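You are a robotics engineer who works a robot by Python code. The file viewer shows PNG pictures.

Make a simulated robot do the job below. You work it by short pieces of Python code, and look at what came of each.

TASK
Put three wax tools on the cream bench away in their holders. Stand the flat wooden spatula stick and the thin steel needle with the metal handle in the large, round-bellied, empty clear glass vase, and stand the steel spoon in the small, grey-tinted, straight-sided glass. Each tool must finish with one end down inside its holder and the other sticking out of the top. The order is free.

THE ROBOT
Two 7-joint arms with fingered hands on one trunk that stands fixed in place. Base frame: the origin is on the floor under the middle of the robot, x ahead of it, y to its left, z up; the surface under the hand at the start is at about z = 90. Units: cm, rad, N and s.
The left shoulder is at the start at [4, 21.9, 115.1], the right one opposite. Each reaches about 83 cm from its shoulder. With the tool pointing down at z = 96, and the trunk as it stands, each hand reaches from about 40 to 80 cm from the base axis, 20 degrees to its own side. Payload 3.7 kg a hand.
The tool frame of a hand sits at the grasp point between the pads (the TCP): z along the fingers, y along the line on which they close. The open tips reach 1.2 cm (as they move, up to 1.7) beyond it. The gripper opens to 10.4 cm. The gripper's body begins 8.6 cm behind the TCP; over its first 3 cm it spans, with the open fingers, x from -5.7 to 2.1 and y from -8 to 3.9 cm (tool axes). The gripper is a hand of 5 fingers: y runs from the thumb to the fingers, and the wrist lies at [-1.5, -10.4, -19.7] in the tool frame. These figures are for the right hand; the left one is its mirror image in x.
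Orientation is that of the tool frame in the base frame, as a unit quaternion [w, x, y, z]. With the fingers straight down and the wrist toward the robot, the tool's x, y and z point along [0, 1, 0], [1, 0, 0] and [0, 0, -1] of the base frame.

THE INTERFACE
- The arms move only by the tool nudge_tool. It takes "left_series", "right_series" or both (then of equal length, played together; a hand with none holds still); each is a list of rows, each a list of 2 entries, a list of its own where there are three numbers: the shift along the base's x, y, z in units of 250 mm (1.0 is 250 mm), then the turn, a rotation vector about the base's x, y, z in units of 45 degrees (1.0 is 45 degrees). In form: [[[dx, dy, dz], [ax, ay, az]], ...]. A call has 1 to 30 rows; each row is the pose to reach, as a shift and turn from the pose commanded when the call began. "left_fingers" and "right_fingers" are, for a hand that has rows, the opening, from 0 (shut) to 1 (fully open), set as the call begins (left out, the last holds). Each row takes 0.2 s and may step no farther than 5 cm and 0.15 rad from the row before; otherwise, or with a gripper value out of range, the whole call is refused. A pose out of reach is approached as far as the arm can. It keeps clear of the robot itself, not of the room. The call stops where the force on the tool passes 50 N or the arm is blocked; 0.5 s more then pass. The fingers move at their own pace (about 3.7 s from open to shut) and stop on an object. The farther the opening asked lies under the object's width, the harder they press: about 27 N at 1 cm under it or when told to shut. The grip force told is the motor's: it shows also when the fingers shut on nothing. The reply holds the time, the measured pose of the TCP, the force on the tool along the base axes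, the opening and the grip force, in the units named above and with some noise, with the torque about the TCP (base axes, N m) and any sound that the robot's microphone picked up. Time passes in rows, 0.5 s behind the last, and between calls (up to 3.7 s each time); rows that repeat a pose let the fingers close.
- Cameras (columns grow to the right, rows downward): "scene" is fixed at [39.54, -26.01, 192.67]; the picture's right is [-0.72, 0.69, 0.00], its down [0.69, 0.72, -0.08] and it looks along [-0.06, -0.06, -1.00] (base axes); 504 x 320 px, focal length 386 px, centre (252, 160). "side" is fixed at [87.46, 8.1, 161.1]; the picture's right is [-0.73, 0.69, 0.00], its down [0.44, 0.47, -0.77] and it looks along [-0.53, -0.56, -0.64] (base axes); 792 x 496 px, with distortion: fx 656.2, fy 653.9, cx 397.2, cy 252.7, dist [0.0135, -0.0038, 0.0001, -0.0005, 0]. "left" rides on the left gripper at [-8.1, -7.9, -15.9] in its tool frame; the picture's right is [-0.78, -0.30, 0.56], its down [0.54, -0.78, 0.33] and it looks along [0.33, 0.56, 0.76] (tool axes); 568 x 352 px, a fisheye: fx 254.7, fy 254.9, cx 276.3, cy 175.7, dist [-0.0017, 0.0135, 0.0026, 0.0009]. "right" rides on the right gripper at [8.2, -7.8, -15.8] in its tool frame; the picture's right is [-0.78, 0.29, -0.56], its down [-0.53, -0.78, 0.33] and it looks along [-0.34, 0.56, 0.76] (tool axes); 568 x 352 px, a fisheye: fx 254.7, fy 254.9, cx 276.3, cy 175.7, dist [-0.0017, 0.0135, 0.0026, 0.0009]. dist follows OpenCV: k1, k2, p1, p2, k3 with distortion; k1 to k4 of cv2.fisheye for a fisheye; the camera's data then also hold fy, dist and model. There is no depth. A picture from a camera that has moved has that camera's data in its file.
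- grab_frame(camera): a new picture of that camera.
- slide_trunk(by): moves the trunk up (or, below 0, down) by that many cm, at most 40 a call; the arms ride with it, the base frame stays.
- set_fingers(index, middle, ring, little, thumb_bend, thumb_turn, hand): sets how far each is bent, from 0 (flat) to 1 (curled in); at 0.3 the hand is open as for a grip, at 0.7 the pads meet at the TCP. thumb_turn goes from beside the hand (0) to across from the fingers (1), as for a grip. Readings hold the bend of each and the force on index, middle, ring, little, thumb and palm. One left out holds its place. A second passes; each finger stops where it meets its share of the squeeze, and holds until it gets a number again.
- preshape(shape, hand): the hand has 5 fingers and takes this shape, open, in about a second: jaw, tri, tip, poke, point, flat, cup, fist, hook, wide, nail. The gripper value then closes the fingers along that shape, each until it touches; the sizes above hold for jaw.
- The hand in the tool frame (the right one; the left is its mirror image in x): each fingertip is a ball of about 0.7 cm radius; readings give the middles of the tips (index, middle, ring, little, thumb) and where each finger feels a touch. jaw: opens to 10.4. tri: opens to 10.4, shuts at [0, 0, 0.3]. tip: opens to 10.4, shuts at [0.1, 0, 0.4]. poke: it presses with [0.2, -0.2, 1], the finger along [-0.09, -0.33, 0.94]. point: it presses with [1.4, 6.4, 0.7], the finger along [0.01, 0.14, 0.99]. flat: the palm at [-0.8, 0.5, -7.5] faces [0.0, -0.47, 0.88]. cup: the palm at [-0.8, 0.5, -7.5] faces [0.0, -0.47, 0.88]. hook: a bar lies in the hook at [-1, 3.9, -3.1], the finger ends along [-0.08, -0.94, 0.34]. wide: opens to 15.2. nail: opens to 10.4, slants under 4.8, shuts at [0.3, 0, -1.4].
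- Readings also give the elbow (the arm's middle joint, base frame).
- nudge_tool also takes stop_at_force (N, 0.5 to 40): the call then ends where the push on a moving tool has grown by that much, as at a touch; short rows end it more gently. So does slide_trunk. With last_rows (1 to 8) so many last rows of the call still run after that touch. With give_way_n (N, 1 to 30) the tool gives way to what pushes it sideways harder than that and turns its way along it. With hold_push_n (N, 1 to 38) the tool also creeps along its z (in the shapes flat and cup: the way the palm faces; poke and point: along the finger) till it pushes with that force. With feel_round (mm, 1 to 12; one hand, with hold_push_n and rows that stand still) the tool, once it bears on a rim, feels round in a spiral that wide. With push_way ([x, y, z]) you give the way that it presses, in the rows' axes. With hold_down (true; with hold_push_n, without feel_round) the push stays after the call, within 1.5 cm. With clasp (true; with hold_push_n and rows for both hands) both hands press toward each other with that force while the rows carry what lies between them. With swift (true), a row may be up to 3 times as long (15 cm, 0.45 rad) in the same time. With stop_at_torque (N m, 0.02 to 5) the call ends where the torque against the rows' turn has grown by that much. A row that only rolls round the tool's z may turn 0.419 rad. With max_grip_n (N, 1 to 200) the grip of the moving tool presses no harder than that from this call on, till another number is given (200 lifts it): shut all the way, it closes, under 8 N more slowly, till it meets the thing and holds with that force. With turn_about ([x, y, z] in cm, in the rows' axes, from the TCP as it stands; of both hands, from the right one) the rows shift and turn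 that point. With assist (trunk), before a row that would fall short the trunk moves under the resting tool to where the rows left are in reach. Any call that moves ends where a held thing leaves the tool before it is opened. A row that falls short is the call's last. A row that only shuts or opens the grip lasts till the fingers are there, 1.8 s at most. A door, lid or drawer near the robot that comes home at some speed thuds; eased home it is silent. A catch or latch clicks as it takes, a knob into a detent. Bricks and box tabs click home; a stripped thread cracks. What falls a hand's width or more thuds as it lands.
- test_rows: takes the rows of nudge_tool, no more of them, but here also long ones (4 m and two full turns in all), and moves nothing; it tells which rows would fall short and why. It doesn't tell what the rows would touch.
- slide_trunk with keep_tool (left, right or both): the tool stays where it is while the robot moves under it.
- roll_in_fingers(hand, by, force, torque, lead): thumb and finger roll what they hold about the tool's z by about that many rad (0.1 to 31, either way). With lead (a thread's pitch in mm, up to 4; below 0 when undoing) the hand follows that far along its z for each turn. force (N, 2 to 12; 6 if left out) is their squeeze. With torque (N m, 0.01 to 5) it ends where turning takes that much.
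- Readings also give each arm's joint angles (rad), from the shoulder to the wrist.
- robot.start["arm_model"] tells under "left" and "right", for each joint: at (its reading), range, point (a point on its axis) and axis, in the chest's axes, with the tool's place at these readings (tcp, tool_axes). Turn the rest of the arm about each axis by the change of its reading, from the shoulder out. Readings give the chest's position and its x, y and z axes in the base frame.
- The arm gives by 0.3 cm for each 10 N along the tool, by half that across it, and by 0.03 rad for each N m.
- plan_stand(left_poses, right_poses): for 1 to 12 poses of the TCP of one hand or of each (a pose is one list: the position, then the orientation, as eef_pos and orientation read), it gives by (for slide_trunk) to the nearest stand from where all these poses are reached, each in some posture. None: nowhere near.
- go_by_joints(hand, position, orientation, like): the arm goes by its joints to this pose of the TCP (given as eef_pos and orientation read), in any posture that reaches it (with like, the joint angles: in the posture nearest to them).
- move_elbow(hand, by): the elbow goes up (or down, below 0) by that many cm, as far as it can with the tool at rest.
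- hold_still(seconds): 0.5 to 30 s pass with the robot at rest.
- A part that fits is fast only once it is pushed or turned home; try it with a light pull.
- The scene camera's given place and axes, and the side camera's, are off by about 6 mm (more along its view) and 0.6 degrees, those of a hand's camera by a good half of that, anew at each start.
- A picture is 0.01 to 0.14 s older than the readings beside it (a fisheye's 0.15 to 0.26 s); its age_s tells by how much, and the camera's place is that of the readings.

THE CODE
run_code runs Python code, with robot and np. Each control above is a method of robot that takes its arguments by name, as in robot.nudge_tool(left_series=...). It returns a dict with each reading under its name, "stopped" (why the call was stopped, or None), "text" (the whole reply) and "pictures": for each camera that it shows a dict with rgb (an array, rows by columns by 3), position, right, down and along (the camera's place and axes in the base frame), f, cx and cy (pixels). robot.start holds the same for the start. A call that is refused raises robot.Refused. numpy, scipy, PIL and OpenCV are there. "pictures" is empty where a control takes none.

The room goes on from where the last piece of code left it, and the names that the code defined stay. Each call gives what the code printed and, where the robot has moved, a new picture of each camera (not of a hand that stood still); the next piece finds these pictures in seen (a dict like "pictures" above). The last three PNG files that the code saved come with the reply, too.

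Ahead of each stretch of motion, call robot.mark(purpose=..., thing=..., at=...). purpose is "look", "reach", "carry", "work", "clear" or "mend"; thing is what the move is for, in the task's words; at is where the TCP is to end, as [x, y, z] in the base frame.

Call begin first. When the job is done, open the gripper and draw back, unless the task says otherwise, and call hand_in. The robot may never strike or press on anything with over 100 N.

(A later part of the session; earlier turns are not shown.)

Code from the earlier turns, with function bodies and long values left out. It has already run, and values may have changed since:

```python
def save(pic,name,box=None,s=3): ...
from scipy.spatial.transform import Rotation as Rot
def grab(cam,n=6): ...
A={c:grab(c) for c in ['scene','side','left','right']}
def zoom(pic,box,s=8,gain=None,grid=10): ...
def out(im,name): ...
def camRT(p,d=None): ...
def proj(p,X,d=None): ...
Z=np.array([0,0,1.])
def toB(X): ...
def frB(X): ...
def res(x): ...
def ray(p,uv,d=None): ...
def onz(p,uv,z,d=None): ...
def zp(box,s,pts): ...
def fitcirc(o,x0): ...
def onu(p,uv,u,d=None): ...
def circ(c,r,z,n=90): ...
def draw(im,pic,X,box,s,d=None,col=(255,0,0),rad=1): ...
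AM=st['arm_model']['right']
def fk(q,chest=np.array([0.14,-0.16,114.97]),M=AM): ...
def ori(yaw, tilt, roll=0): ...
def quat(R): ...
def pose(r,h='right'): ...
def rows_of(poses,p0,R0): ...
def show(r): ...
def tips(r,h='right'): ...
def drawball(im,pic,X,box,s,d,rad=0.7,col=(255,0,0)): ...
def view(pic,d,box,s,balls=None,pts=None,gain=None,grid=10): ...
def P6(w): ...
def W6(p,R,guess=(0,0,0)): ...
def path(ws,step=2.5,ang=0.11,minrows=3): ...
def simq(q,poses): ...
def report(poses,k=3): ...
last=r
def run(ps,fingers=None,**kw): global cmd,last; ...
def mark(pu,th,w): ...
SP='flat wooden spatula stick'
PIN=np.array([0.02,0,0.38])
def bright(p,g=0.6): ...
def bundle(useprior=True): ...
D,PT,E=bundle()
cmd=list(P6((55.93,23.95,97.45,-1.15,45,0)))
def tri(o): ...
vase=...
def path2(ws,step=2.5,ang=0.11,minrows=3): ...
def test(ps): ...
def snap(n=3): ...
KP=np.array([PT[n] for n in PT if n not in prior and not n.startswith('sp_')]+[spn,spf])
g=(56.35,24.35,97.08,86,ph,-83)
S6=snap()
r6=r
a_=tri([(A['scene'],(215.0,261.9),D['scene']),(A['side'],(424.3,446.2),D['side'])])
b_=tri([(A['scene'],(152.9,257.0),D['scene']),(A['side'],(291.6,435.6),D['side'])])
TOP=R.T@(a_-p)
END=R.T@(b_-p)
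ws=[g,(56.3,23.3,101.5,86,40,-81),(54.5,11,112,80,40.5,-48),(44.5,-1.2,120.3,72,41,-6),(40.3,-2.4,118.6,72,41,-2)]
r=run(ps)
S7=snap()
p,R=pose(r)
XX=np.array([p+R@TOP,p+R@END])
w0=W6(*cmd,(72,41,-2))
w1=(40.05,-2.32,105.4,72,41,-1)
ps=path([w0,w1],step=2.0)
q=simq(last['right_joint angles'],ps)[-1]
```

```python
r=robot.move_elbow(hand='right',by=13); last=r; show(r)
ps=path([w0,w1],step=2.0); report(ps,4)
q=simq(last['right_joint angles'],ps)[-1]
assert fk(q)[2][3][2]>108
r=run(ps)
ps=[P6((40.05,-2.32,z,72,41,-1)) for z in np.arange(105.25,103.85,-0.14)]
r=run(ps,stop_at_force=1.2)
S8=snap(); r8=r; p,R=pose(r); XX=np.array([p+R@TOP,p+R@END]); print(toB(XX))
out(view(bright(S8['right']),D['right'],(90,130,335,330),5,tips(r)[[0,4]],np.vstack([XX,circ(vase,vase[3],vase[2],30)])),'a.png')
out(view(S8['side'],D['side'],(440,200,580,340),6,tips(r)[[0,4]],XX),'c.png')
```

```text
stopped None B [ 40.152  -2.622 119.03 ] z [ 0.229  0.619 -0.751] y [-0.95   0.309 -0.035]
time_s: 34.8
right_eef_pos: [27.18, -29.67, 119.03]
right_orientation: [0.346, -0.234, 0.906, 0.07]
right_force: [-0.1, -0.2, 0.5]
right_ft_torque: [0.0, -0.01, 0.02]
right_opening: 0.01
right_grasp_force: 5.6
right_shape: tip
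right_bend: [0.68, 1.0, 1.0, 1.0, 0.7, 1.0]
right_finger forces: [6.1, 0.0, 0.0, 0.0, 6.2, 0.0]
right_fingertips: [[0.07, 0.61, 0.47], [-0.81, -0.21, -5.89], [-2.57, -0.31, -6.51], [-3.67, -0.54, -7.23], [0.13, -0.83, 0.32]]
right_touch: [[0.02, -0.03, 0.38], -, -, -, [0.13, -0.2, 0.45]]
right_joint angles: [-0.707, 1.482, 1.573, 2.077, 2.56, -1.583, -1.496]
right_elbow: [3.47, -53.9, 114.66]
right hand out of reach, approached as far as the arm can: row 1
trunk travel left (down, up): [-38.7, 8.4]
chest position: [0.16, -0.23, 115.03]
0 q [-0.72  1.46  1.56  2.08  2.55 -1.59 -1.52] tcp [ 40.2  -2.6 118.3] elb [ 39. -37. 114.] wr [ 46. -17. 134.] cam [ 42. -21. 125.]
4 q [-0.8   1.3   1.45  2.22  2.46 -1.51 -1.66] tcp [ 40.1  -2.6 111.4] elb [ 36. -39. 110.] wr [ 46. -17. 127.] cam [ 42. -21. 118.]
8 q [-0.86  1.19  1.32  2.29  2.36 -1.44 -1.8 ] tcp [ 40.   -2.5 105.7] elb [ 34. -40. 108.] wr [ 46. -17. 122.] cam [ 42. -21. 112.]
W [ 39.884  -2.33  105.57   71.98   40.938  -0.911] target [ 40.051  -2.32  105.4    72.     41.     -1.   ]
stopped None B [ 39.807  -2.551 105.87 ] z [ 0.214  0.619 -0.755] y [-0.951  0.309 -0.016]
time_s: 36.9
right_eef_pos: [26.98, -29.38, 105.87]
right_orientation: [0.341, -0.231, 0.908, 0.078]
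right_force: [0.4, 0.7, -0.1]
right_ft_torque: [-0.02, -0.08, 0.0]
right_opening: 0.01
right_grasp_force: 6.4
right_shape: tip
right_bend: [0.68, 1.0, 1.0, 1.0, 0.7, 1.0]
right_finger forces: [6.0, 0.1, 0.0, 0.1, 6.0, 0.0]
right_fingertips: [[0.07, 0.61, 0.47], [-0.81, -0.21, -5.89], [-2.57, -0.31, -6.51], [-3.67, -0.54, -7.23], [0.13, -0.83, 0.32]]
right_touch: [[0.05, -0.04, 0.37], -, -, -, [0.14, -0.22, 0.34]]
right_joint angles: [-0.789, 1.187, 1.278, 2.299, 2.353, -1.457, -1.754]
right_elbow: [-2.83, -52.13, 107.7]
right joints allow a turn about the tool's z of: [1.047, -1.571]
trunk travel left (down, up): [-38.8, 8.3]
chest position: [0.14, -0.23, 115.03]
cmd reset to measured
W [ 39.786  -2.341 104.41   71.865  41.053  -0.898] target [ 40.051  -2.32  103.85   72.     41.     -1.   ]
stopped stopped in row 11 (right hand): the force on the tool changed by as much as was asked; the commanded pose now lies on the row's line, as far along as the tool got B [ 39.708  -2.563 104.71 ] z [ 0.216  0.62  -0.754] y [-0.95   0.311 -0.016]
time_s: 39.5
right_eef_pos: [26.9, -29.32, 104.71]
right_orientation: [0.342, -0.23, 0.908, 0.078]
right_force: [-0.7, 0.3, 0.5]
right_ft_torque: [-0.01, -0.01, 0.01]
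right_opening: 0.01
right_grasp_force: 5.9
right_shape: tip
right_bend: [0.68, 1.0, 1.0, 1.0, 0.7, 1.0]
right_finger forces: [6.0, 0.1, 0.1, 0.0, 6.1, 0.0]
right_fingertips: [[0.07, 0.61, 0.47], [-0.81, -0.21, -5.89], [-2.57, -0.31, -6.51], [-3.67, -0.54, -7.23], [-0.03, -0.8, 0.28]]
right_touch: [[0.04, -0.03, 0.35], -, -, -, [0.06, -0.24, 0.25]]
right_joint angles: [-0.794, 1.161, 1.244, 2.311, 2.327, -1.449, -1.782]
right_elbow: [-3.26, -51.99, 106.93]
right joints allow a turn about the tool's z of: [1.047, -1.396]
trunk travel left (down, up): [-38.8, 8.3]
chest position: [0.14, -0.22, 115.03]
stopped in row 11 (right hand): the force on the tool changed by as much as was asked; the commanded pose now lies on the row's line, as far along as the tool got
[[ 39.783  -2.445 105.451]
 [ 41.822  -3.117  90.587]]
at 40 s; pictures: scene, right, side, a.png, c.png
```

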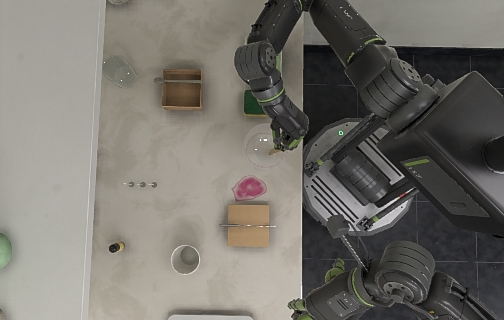

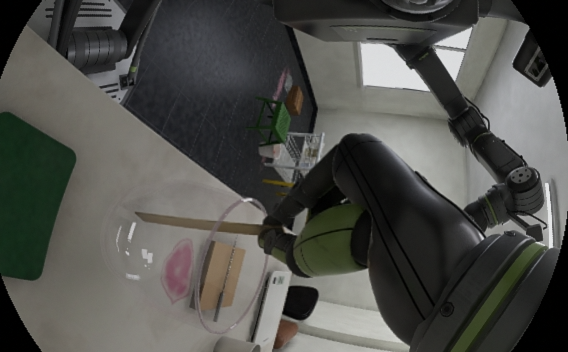

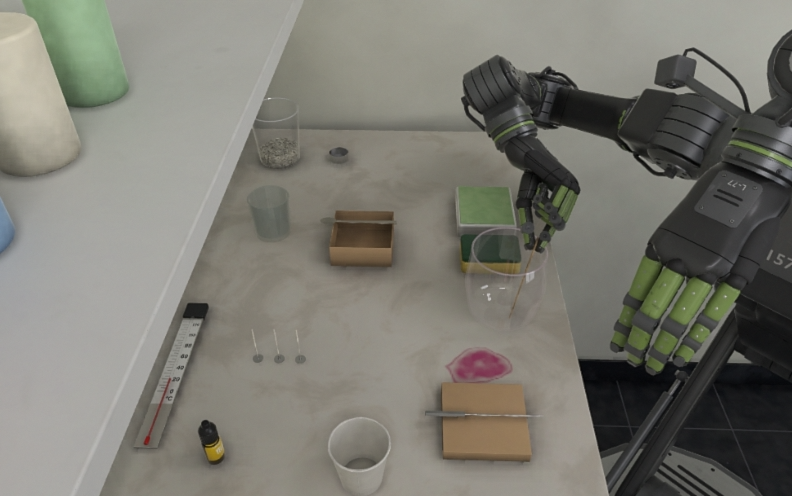

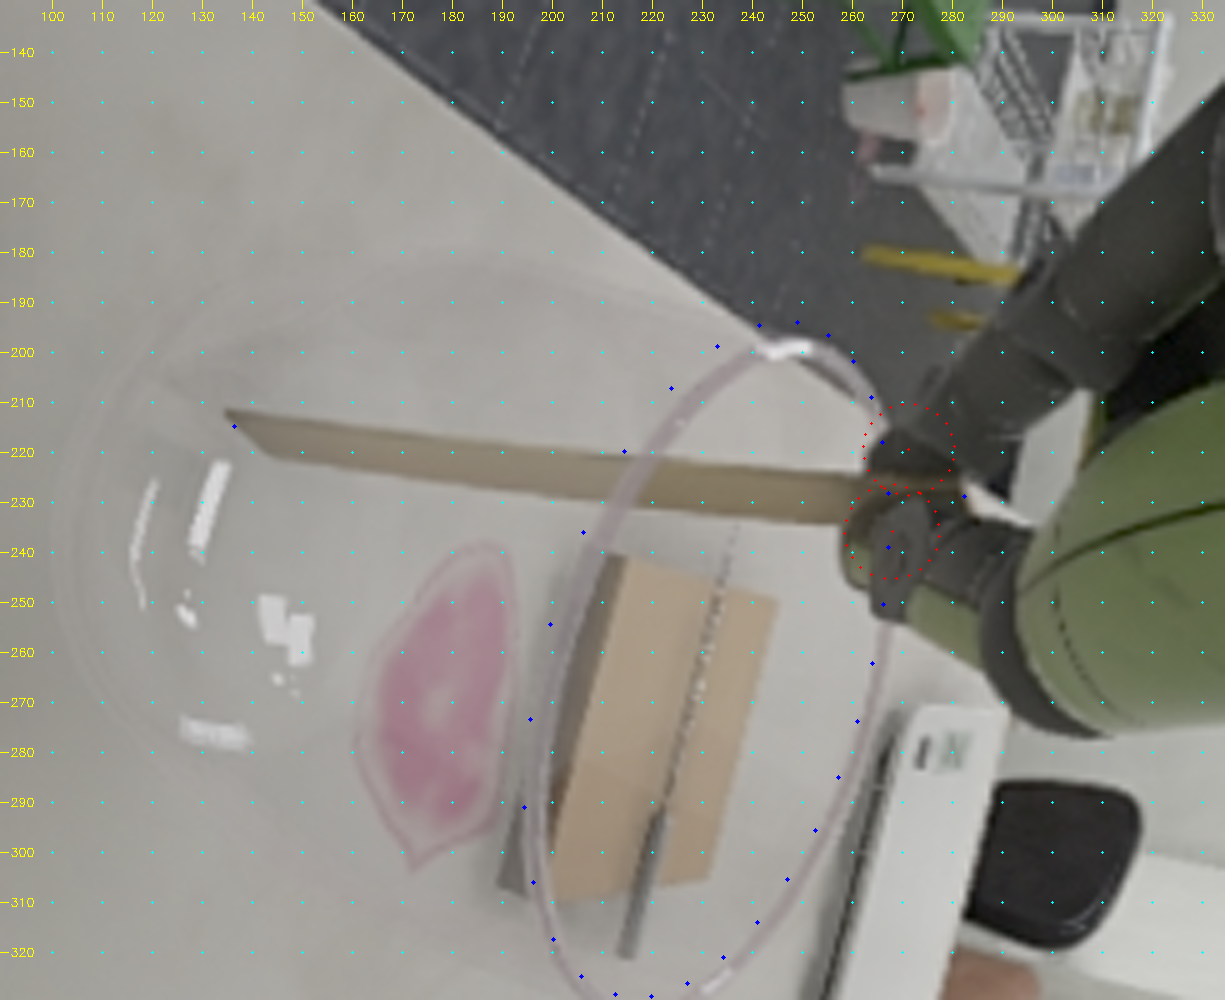

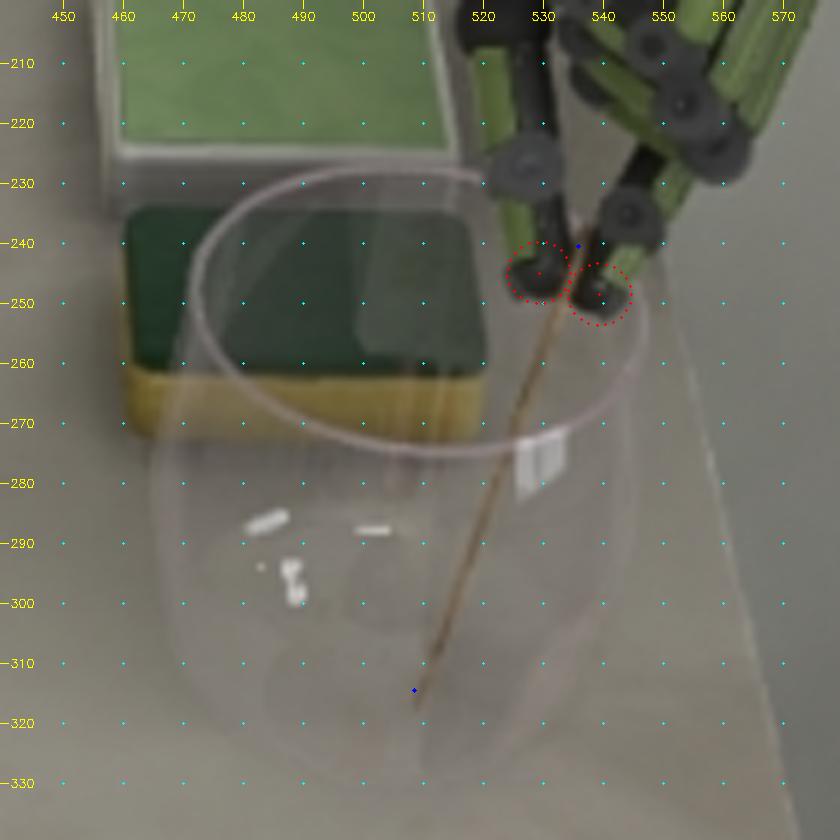

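```python
cmd=list(P6((39.85,-2.33,104.38,72,41,-1)))
mark('clear',SP,(39.6,-1.4,109,72,41,-1))
ps=[P6((39.85-0.15*i,-2.33+0.05*i,104.38+z,72,41,-1)) for i,z in zip([0,0.5,1.5,2.5,3.5,4],[0,0.05,0.15,0.25,0.35,0.6])]
ps+=path([(39.25,-2.13,104.98,72,41,-1),(39.3,-2.1,106.8,72,41,-1),(39.6,-1.4,109,72,41,-1)],step=1.5)
r=run(ps,2.3/10.4)
S9=snap(); r9=r
out(view(bright(S9['right']),D['right'],(70,130,335,330),5,tips(r)[[0,4]],circ(vase,vase[3],vase[2],30)),'a.png')
out(view(S9['side'],D['side'],(440,190,580,340),6,tips(r)[[0,4]]),'c.png')
out(view(bright(S6['right']),D['right'],(250,55,400,115),9,None,KP),'b.png')
```

```text
W [ 39.792  -1.367 108.909  71.822  40.78   -0.94 ] target [ 39.601  -1.4   109.     72.     41.     -1.   ]
stopped None B [ 39.715  -1.587 109.21 ] z [ 0.216  0.617 -0.757] y [-0.95   0.312 -0.016]
time_s: 42.9
right_eef_pos: [27.58, -28.62, 109.21]
right_orientation: [0.34, -0.23, 0.909, 0.077]
right_force: [0.4, -0.5, -0.6]
right_ft_torque: [0.02, 0.02, 0.01]
right_opening: 2.37
right_grasp_force: 0.0
right_shape: tip
right_bend: [0.6, 0.93, 0.95, 0.96, 0.61, 1.0]
right_finger forces: [0.0, 0.1, 0.1, 0.1, 0.0, 0.1]
right_fingertips: [[-0.08, 1.89, 0.44], [-0.9, -0.4, -4.69], [-2.51, -0.69, -5.6], [-3.55, -0.76, -6.17], [0.02, -2.01, 0.34]]
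right_joint angles: [-0.721, 1.276, 1.311, 2.271, 2.409, -1.461, -1.656]
right_elbow: [-0.61, -52.83, 109.1]
right joints allow a turn about the tool's z of: [1.047, -1.745]
trunk travel left (down, up): [-38.8, 8.3]
chest position: [0.17, -0.22, 115.03]
at 43 s; pictures: scene, right, side, a.png, c.png, b.png
```

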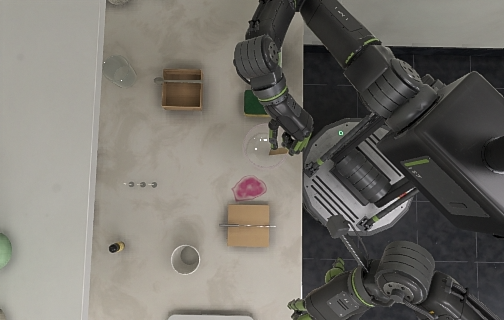

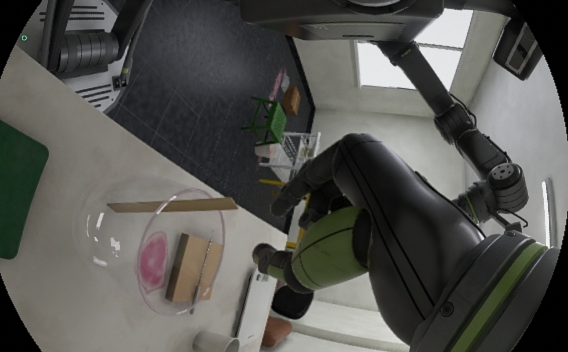

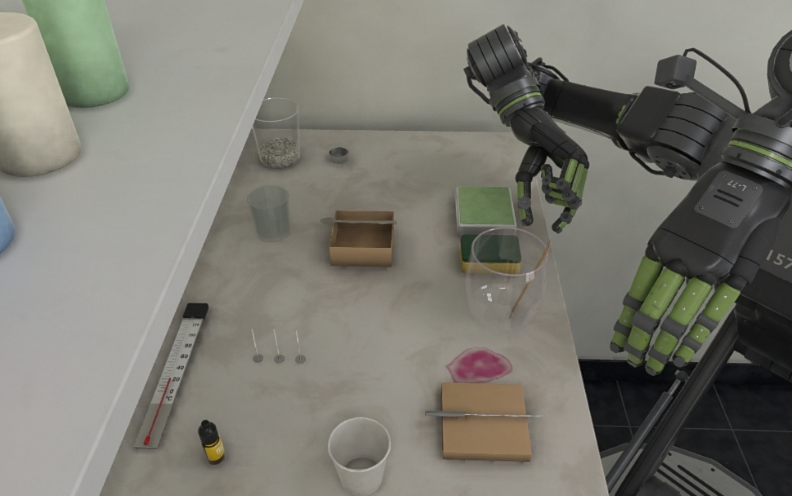

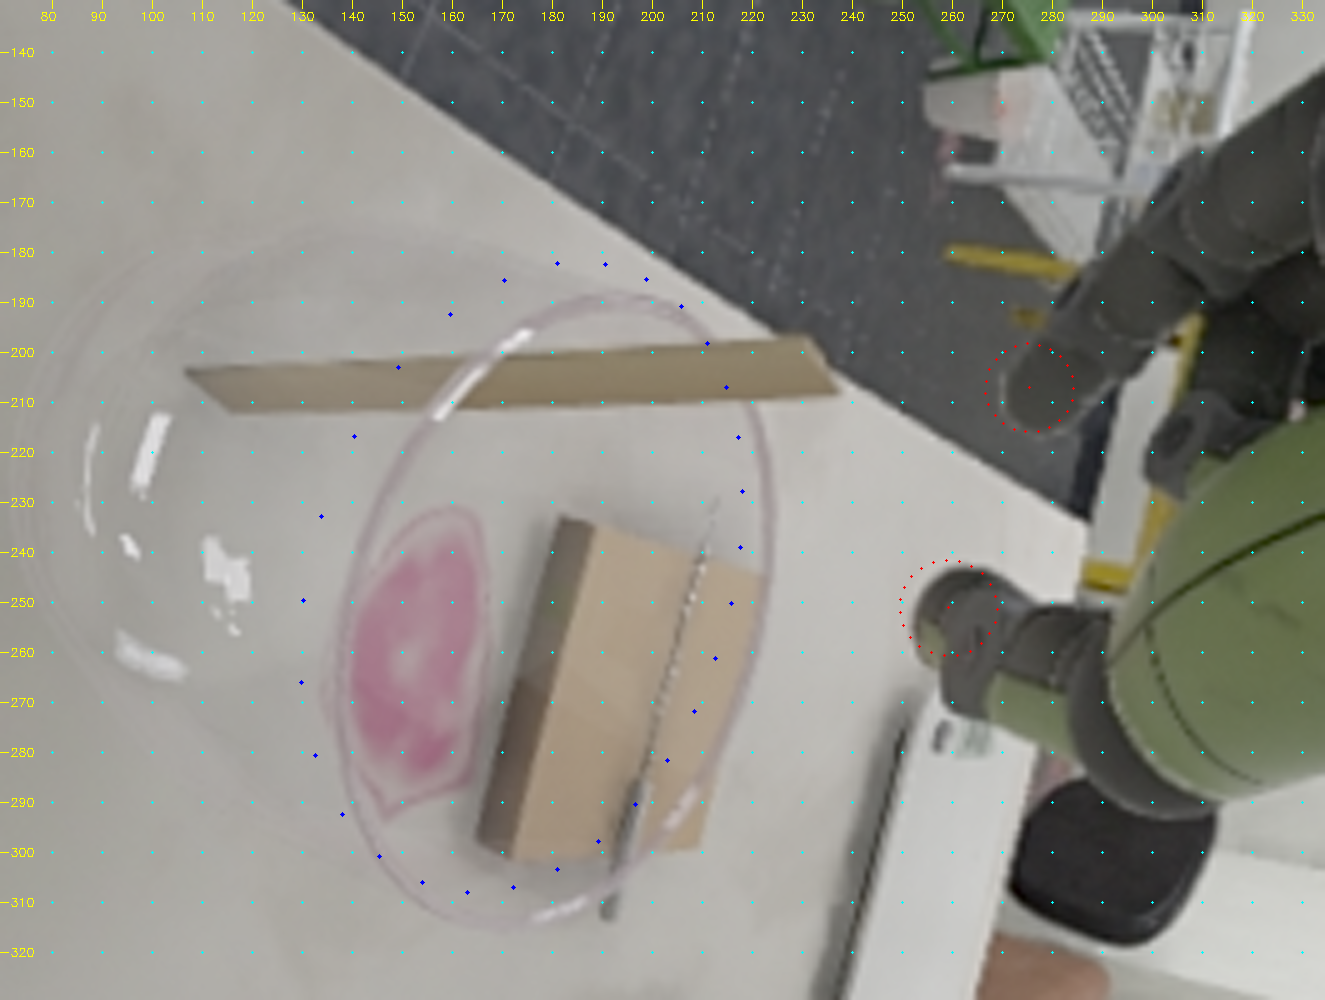

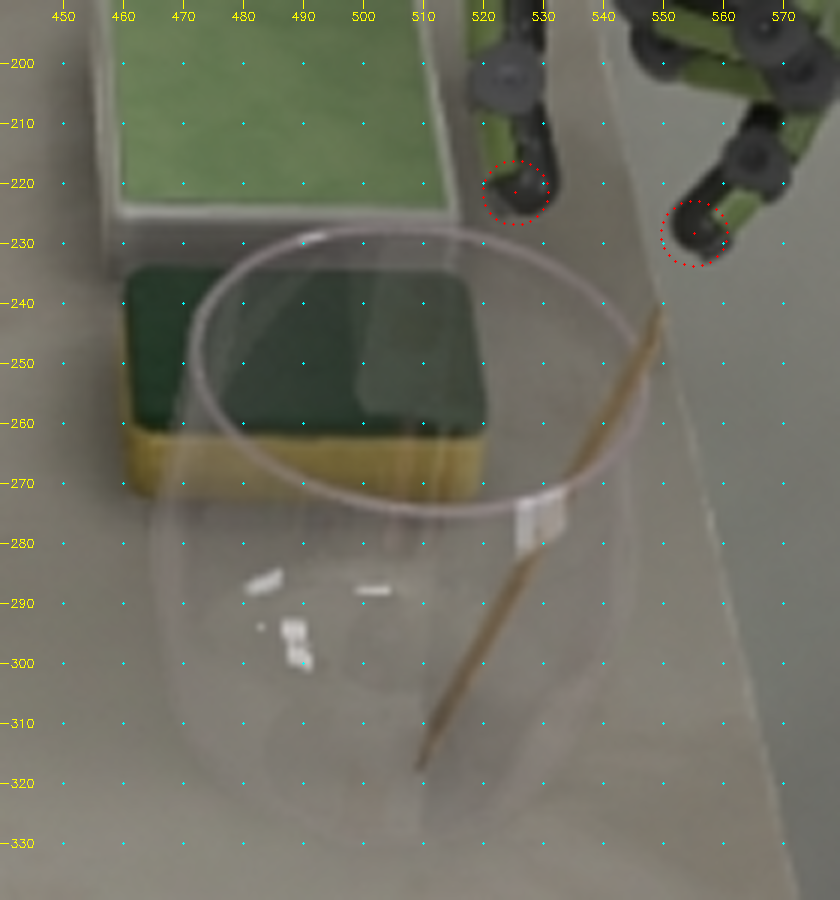

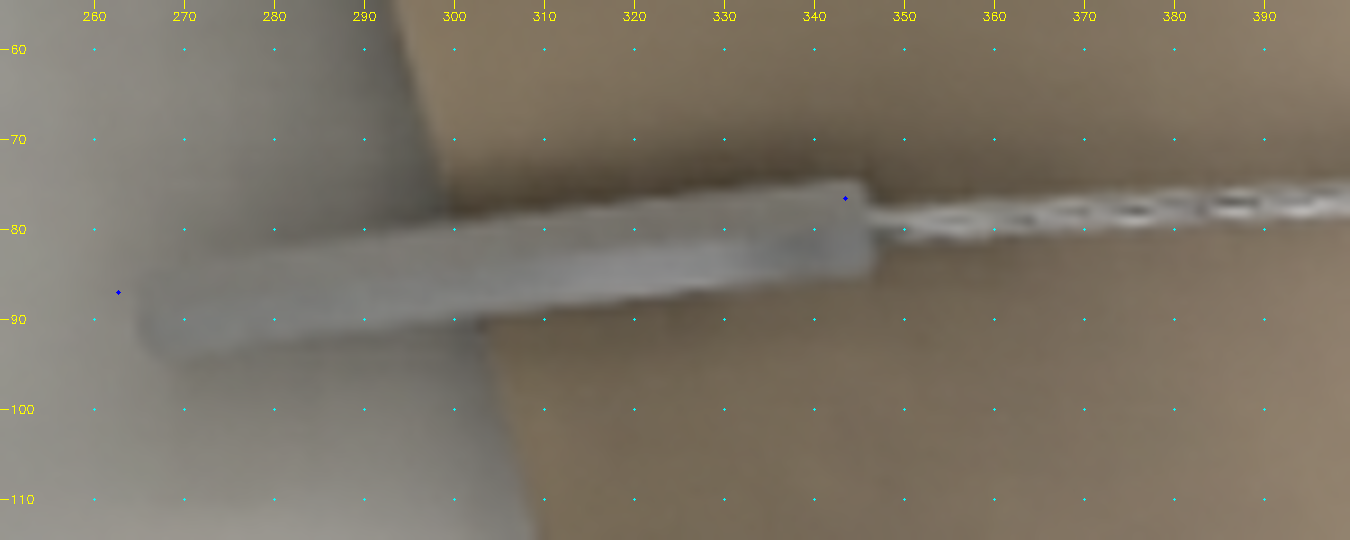

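```python
def seg(a,b,r,n=4): return [(np.array(a,float)+(np.array(b,float)-a)*t,r) for t in np.linspace(0,1,n)]
HS={'index':seg((0.4,3,-1.5),(0.8,3.8,-3.6),.85,2)+seg((0.8,3.8,-3.6),(1.2,2.8,-7.5),1.1,3),
 'thumb':seg((0.3,-2.8,-1.8),(0.6,-3.8,-5),1,3)+seg((0.6,-3.8,-5),(0,-3.5,-9),1.9,3),
 'curl':seg((-1,3.1,-3.2),(-4.5,2.6,-4.4),.95)+seg((-1,1,-3),(-4,0.8,-4.3),.9)+seg((-1,3,-7.3),(-4.8,2.4,-7.7),1.1),
 'palm':seg((-1.5,0,-9.5),(-1.5,-5,-13),3.8,3),'cam':seg((8.6,-8.5,-16.8),(9.5,-10,-19),2.4,2)}
def dcyl(X,c,r,top):
    a=np.hypot(X[0]-c[0],X[1]-c[1])-r; b=X[2]-top; return np.hypot(max(a,0),max(b,0)) if max(a,b)>0 else max(a,b)
def dbox(X,lo,hi):
    d=np.maximum(np.array(lo)-X,X-np.array(hi)); return np.linalg.norm(np.maximum(d,0)) if d.max()>0 else d.max()
def dseg(X,a,b,r):
    a=np.array(a,float);b=np.array(b,float);t=np.clip((X-a)@(b-a)/((b-a)@(b-a)),0,1); return np.linalg.norm(X-a-t*(b-a))-r
OB={'vase':lambda X:dcyl(X,(43.1,-3.3),5.5,103.2),'spat':lambda X:dcyl(X,(37.9,-1.8),1,105.1),'cup':lambda X:dcyl(X,(62.55,23.7),3.55,97.1),
 'green':lambda X:dbox(X,(38,-34,90),(48.5,-12.5,94)),'box':lambda X:dbox(X,(59.4,-24.9,90),(69.7,-14.5,94.1)),'glass':lambda X:dcyl(X,(80.7,-23.8),3.5,97.6),
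 'bench':lambda X:X[2]-90,'shelf':lambda X:dbox(X,(67.5,-90,133),(95,90,139)),'wall':lambda X:94.5-X[0],'brk':lambda X:dseg(X,(95,-17,115),(73,-17,134),3),
 'wick':lambda X:dbox(X,(71,4,90),(79,6.5,96)),'gravel':lambda X:dcyl(X,(83,-48),5,102),'lcam':lambda X:np.linalg.norm(X-(34,13,136))-3.5}
def clear(ps,q0=None):
    best={}; qs=simq(last['right_joint angles'] if q0 is None else q0,ps)
    for i,((p,R),q) in enumerate(zip(ps,qs)):
        J=fk(q)[2]
        L=[(k,p+R@c,r_) for k,l in HS.items() for c,r_ in l]+[('wrist',J[5],5.5),('elbow',J[3],7)]+[('fore',c,r_) for c,r_ in seg(J[3],J[5],5,7)]+[('upper',c,r_) for c,r_ in seg(J[1],J[3],5.5,6)]
        for k,X,r_ in L:
            X=toB(X)
            for o,f in OB.items():
                d=f(X)-r_
                if d<best.get(o,(6,))[0]: best[o]=(round(float(d),1),k,i)
    qs=np.array(qs); print(best); print(' qmin',qs.min(0),'qmax',qs.max(0),'elbow end',toB(fk(qs[-1])[2][3])); return qs[-1]
w0=W6(*cmd,(72,41,-1))
gN=(53.95,15.85,91.95,-1,-25,15); preN=(54.3,15.7,94.3,-1,-25,15)
ps=path([w0,(48,9,108.5,35,8,5),(54,15,100,5,-20,13),preN],step=2.5,ang=0.12); print(len(ps))
q=clear(ps+path([preN,gN]))
for yaw in [60,85]:
    h=np.array([np.cos(np.radians(yaw)),np.sin(np.radians(yaw))]); c=np.array([43.1,-3.3])+3.2*h
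    p2=path([gN,(54,15.7,98,-1,-25,12),(54,13,110,20,0,5),(c[0]+2,c[1]+3,120,yaw,48,0),(*c,118.5,yaw,56,0),(*c,104.4,yaw,56,0)],ang=.1)
    clear(p2,q)
```

```text
17
{'spat': (4.2, 'index', 0), 'cup': (2.0, 'curl', 19), 'bench': (2.2, 'thumb', 19), 'vase': (5.7, 'cam', 19)}
 qmin [-1.462  1.301  1.104  1.443  2.269 -1.448 -1.623] qmax [-0.728  2.026  1.309  2.26   2.764 -0.834 -0.826] elbow end [ 48.427 -22.178 115.848]
{'cup': (2.0, 'curl', 0), 'bench': (3.1, 'thumb', 0), 'shelf': (3.3, 'wrist', 8), 'vase': (1.1, 'index', 27), 'spat': (-0.0, 'index', 27), 'green': (5.8, 'elbow', 25)}
 qmin [-1.434  0.993  1.068  1.45   2.191 -1.375 -1.902] qmax [-0.586  2.054  1.421  2.301  2.748 -0.843 -0.708] elbow end [ 30.056 -39.618 102.582]
{'cup': (2.0, 'curl', 0), 'bench': (3.1, 'thumb', 0), 'shelf': (3.3, 'wrist', 8), 'spat': (0.4, 'index', 30), 'vase': (1.1, 'index', 30)}
 qmin [-1.434  1.263  1.066  1.45   2.358 -1.596 -2.381] qmax [-0.796  2.05   1.439  2.07   2.748 -0.843 -0.699] elbow end [ 35.002 -39.331 109.868]
at 43 s; pictures: none, as the robot has not moved
```

```python
LIM=np.array(AM['range'])
def simq(q,poses):
    q=np.array(q,float); o=[]
    for p,R in poses:
        for it in range(6):
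            def e(q):
                a,B_,_=fk(q); return np.r_[(p-a)/30,Rot.from_matrix(R@B_.T).as_rotvec()]
            e0=e(q); J=np.array([(e0-e(q+1e-4*np.eye(7)[i]))/1e-4 for i in range(7)]).T
            dq=J.T@np.linalg.solve(J@J.T+1e-4*np.eye(6),e0)
            bad=((q+dq<LIM[:,0]+.05)&(dq<0))|((q+dq>LIM[:,1]-.05)&(dq>0))
            if bad.any():
                J[:,bad]=0; dq=J.T@np.linalg.solve(J@J.T+1e-4*np.eye(6),e0)
            q=q+dq
        o.append(q.copy())
    return o
def leanW(c,rad,az,lean,z,yaw,tilt,roll=0):
    d=np.array([np.cos(np.radians(az)),np.sin(np.radians(az)),0])
    R=Rot.from_rotvec(np.cross(Z,frB(d))*np.radians(lean)).as_matrix()@ori(yaw,tilt,roll)
    X=frB([c[0]+rad*d[0],c[1]+rad*d[1],z]); return W6(X-R@PIN,R,(yaw,tilt,roll))
q=clear(ps+path([preN,gN])); report(ps,4)
wp=leanW((43.1,-3.3),3.2,25,8.5,104.4,75,65); print(wp)
p2=path([gN,(53.8,15.7,98,-1,-25,12),(51.5,13,110,22,5,8),np.r_[wp[0]+1.5,wp[1]+3,120,68,52,wp[5]],wp+[0,0,14,0,0,0],wp],ang=.11)
clear(p2,q)
test(ps[1::2]+[P6(gN)]+p2[1::2]+[P6(wp)])
```

```text
{'spat': (4.2, 'index', 0), 'cup': (2.0, 'curl', 19), 'bench': (2.2, 'thumb', 19), 'vase': (5.7, 'cam', 19)}
 qmin [-1.059  1.301  0.689  1.477  2.269 -1.448 -1.623] qmax [-0.728  2.07   1.309  2.26   2.823 -0.686 -0.829] elbow end [ 47.365 -23.608 121.003]
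0 q [-0.73  1.3   1.31  2.26  2.39 -1.45 -1.62] tcp [ 39.9  -1.1 109.3] elb [ 37. -38. 110.] wr [ 46. -15. 126.] cam [ 42. -19. 116.]
4 q [-0.81  1.63  1.24  2.09  2.27 -1.28 -1.2 ] tcp [ 44.4   4.7 109.2] elb [ 42. -34. 117.] wr [ 49.  -7. 128.] cam [ 42. -11. 120.]
8 q [-0.91  1.89  1.16  1.79  2.34 -1.19 -0.89] tcp [ 49.1  10.1 108.4] elb [ 46. -28. 122.] wr [ 56.  -1. 127.] cam [ 46.  -3. 123.]
12 q [-1.05  2.05  0.9   1.5   2.7  -0.98 -0.92] tcp [ 53.9  14.6 101.7] elb [ 47. -23. 122.] wr [ 63.   2. 117.] cam [ 52.   3. 117.]
16 q [-1.06  2.02  0.73  1.59  2.82 -0.75 -0.97] tcp [53.3 14.5 96. ] elb [ 47. -24. 121.] wr [ 61.   0. 111.] cam [ 51.   3. 112.]
[ 46.001  -1.948 104.4    74.688  59.513   6.501]
{'cup': (2.0, 'curl', 0), 'bench': (2.4, 'elbow', 26), 'green': (0.7, 'elbow', 26), 'vase': (0.7, 'thumb', 26), 'spat': (2.7, 'index', 26)}
 qmin [-1.059  0.978  0.702  1.489  2.351 -1.561 -2.095] qmax [-0.279  2.083  1.047  2.024  2.823 -0.708 -0.821] elbow end [ 32.991 -36.269  99.441]
every row is in reach
right fingertips at the last pose, as now bent (base frame): [[31.0, -31.6, 104.6], [29.0, -35.9, 107.7], [29.3, -36.3, 109.4], [29.4, -36.5, 110.7], [32.9, -35.0, 104.2]]
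at 43 s; pictures: scene, side
```

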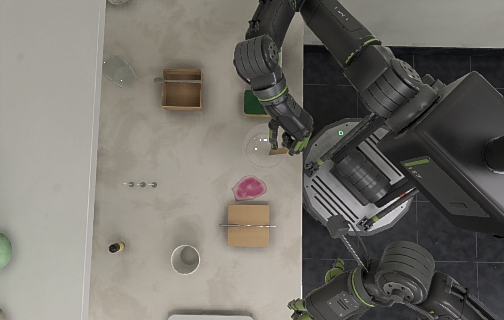

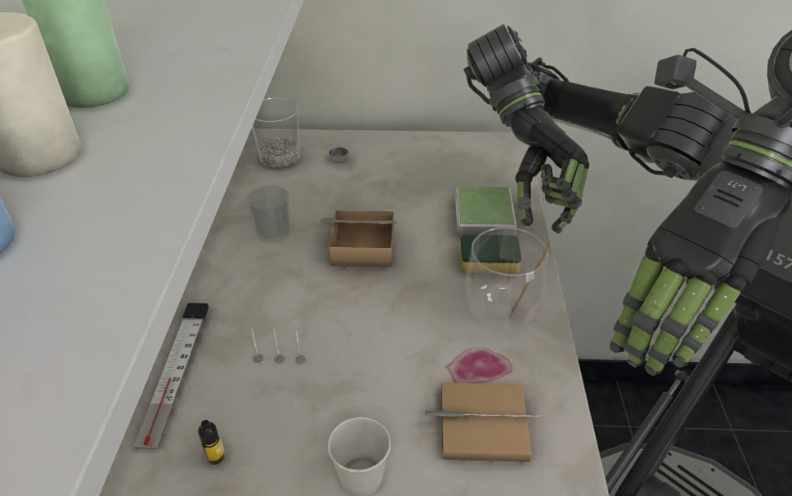

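```python
ND='thin steel needle with the metal handle'
gN=(53.9,15.9,91.95,-1,-29,16); preN=(54.2,15.45,93.7,-1,-29,16)
ps=path([w0,(48,9,108.5,35,8,5),(54,14.5,99.5,5,-23,14),preN],step=2.5,ang=0.12)
clear(ps+path([preN,gN]))
mark('reach',ND,gN)
r=run(ps,1.9/10.4)
S10=snap(); S10['left']=grab('left',3); r10=r
out(view(bright(S10['right']),D['right'],(90,110,335,350),5,tips(r)[[0,4]],KP),'a.png')
out(np.hstack([view(S10['left'],D['left'],(405,115,475,185),10,tips(r)[[0,4]],KP),view(S10['side'],D['side'],(385,365,455,435),10,tips(r)[[0,4]],KP)]),'c.png')
```

```text
{'spat': (4.2, 'index', 0), 'cup': (1.9, 'curl', 20), 'bench': (2.1, 'thumb', 20)}
 qmin [-1.086  1.299  0.748  1.456  2.264 -1.447 -1.625] qmax [-0.728  2.047  1.309  2.26   2.777 -0.723 -0.848] elbow end [ 47.232 -24.308 120.329]
W [ 54.293  15.447  93.629  -0.957 -28.741  15.983] target [ 54.201  15.45   93.7    -1.    -29.     16.   ]
stopped None B [54.492 15.354 93.94 ] z [-0.477  0.249 -0.843] y [0.016 0.961 0.275]
time_s: 48.5
right_eef_pos: [49.97, -26.61, 93.94]
right_orientation: [-0.176, 0.333, 0.9, 0.218]
right_force: [0.2, -0.6, 0.0]
right_ft_torque: [0.0, -0.01, -0.01]
right_opening: 1.72
right_grasp_force: 0.0
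right_shape: tip
right_bend: [0.61, 0.93, 0.95, 0.96, 0.63, 1.0]
right_finger forces: [0.0, 0.0, 0.0, 0.0, 0.0, 0.0]
right_fingertips: [[-0.04, 1.73, 0.43], [-0.9, -0.4, -4.69], [-2.49, -0.77, -5.49], [-3.74, -0.76, -6.15], [-0.02, -1.77, 0.31]]
right_joint angles: [0.723, 0.925, -0.478, 1.4, 1.958, -1.314, -0.559]
right_elbow: [18.61, -46.69, 101.5]
right joints allow a turn about the tool's z of: [3.491, -1.047]
trunk travel left (down, up): [-38.8, 8.3]
chest position: [0.24, -0.24, 115.11]
at 48 s; pictures: scene, right, side, a.png, c.png
```

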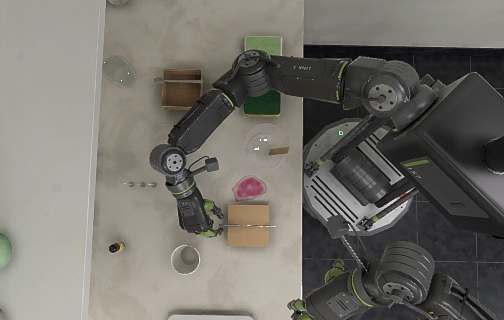

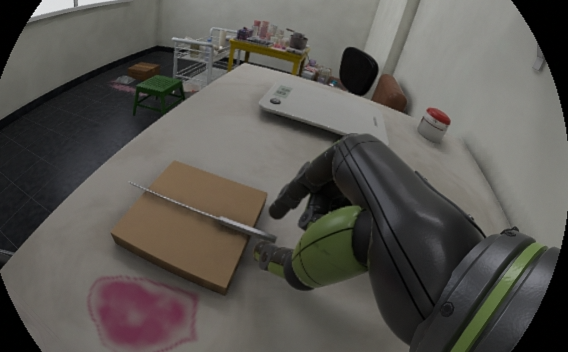

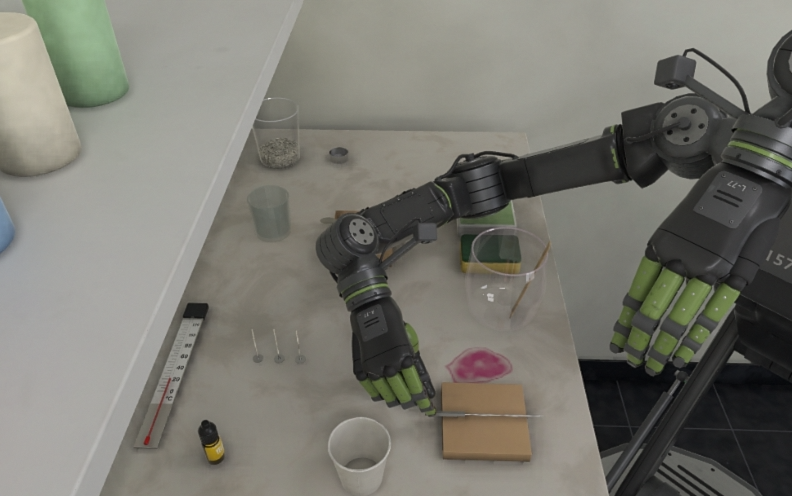

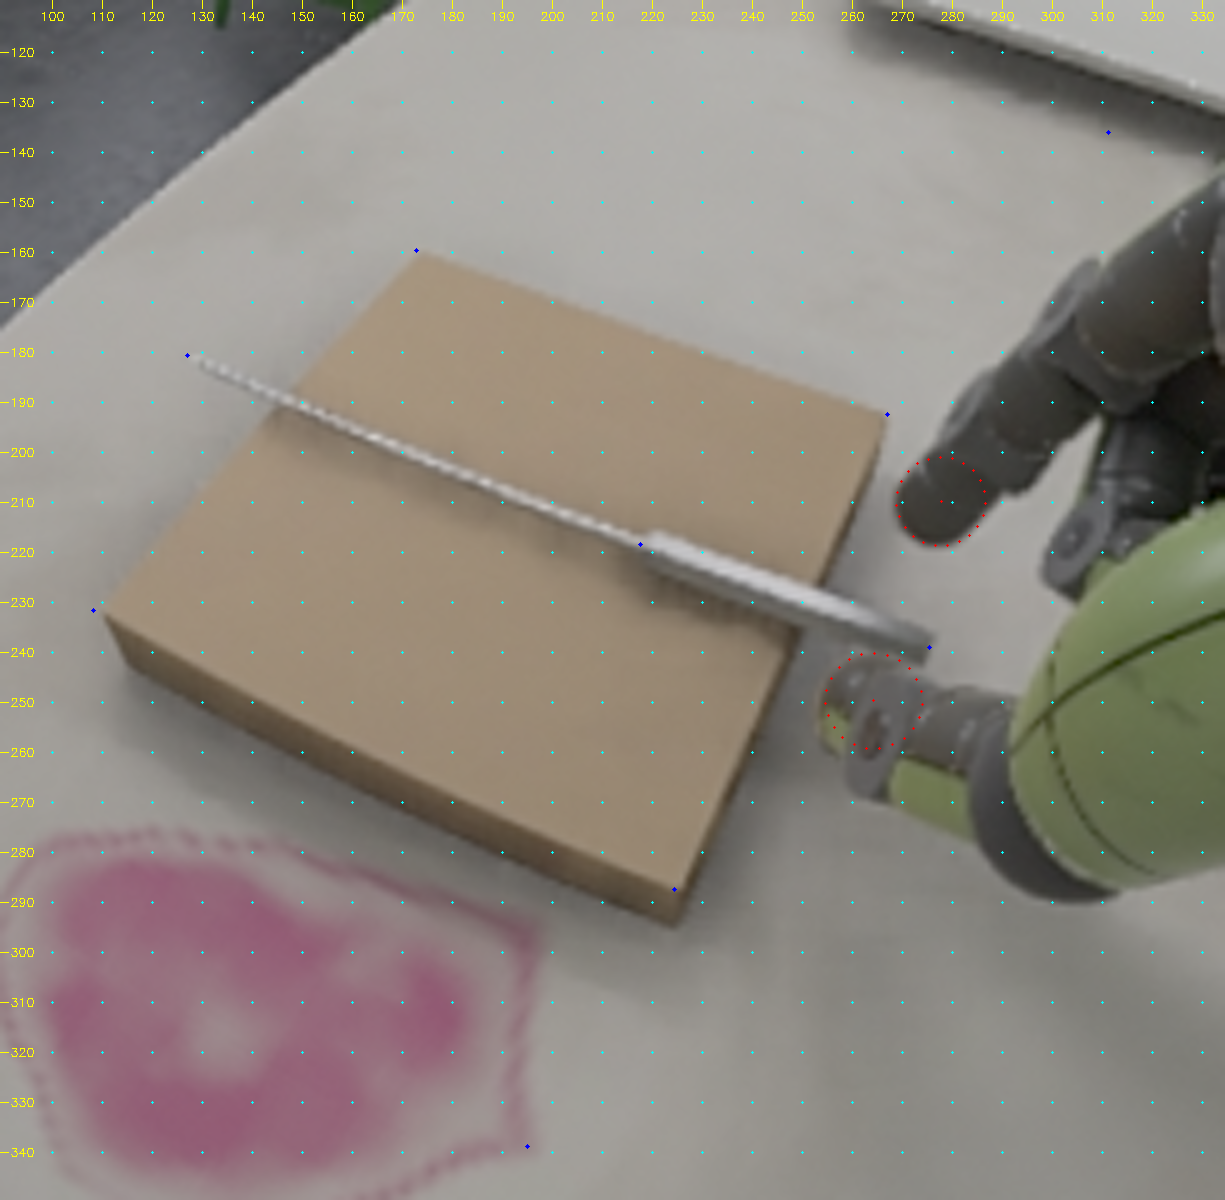

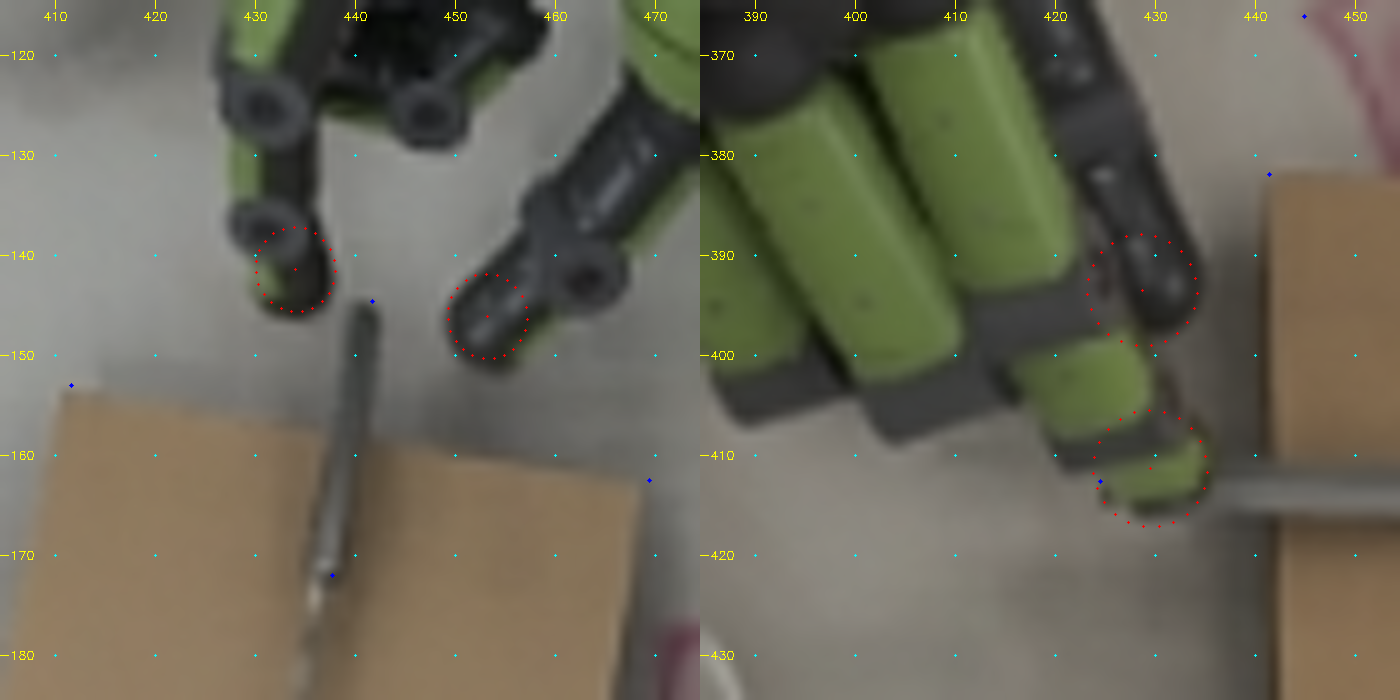

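```python
r=robot.slide_trunk(by=8,keep_tool='right'); last=r; show(r); print(W6(*pose(r),(0,-29,16)),toB(r['right_elbow']))
S11=snap(); S11['left']=grab('left',3); r11=r
out(view(bright(S11['right']),D['right'],(90,140,335,350),6,tips(r)[[0,4]],KP),'a.png')
out(np.hstack([view(A['scene'],D['scene'],(225,25,305,180),5),view(S11['scene'],D['scene'],(225,25,305,180),5),view(S11['side'],D['side'],(440,180,560,335),5)]),'c.png')
```

```text
stopped None B [54.519 15.269 93.74 ] z [-0.479  0.245 -0.843] y [0.013 0.962 0.273]
time_s: 50.3
right_eef_pos: [49.93, -26.69, 93.74]
right_orientation: [-0.178, 0.332, 0.901, 0.217]
right_force: [-0.3, 0.1, 0.4]
right_ft_torque: [-0.02, -0.03, 0.03]
right_opening: 1.72
right_grasp_force: 0.0
right_shape: tip
right_bend: [0.61, 0.93, 0.95, 0.96, 0.63, 1.0]
right_finger forces: [0.0, 0.1, 0.0, 0.0, 0.0, 0.1]
right_fingertips: [[-0.04, 1.73, 0.43], [-0.9, -0.4, -4.69], [-2.49, -0.77, -5.49], [-3.74, -0.76, -6.15], [-0.02, -1.77, 0.31]]
right_joint angles: [0.614, 0.86, -0.496, 1.292, 1.946, -1.255, -0.738]
right_elbow: [17.72, -45.16, 106.76]
trunk travel left (down, up): [-46.8, 0.3]
chest position: [0.36, -0.21, 122.96]
[ 54.319  15.36   93.429  -0.779 -28.866  15.82 ] [ 44.037 -20.351 106.76 ]
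at 50 s; pictures: scene, left, side, a.png, c.png
```

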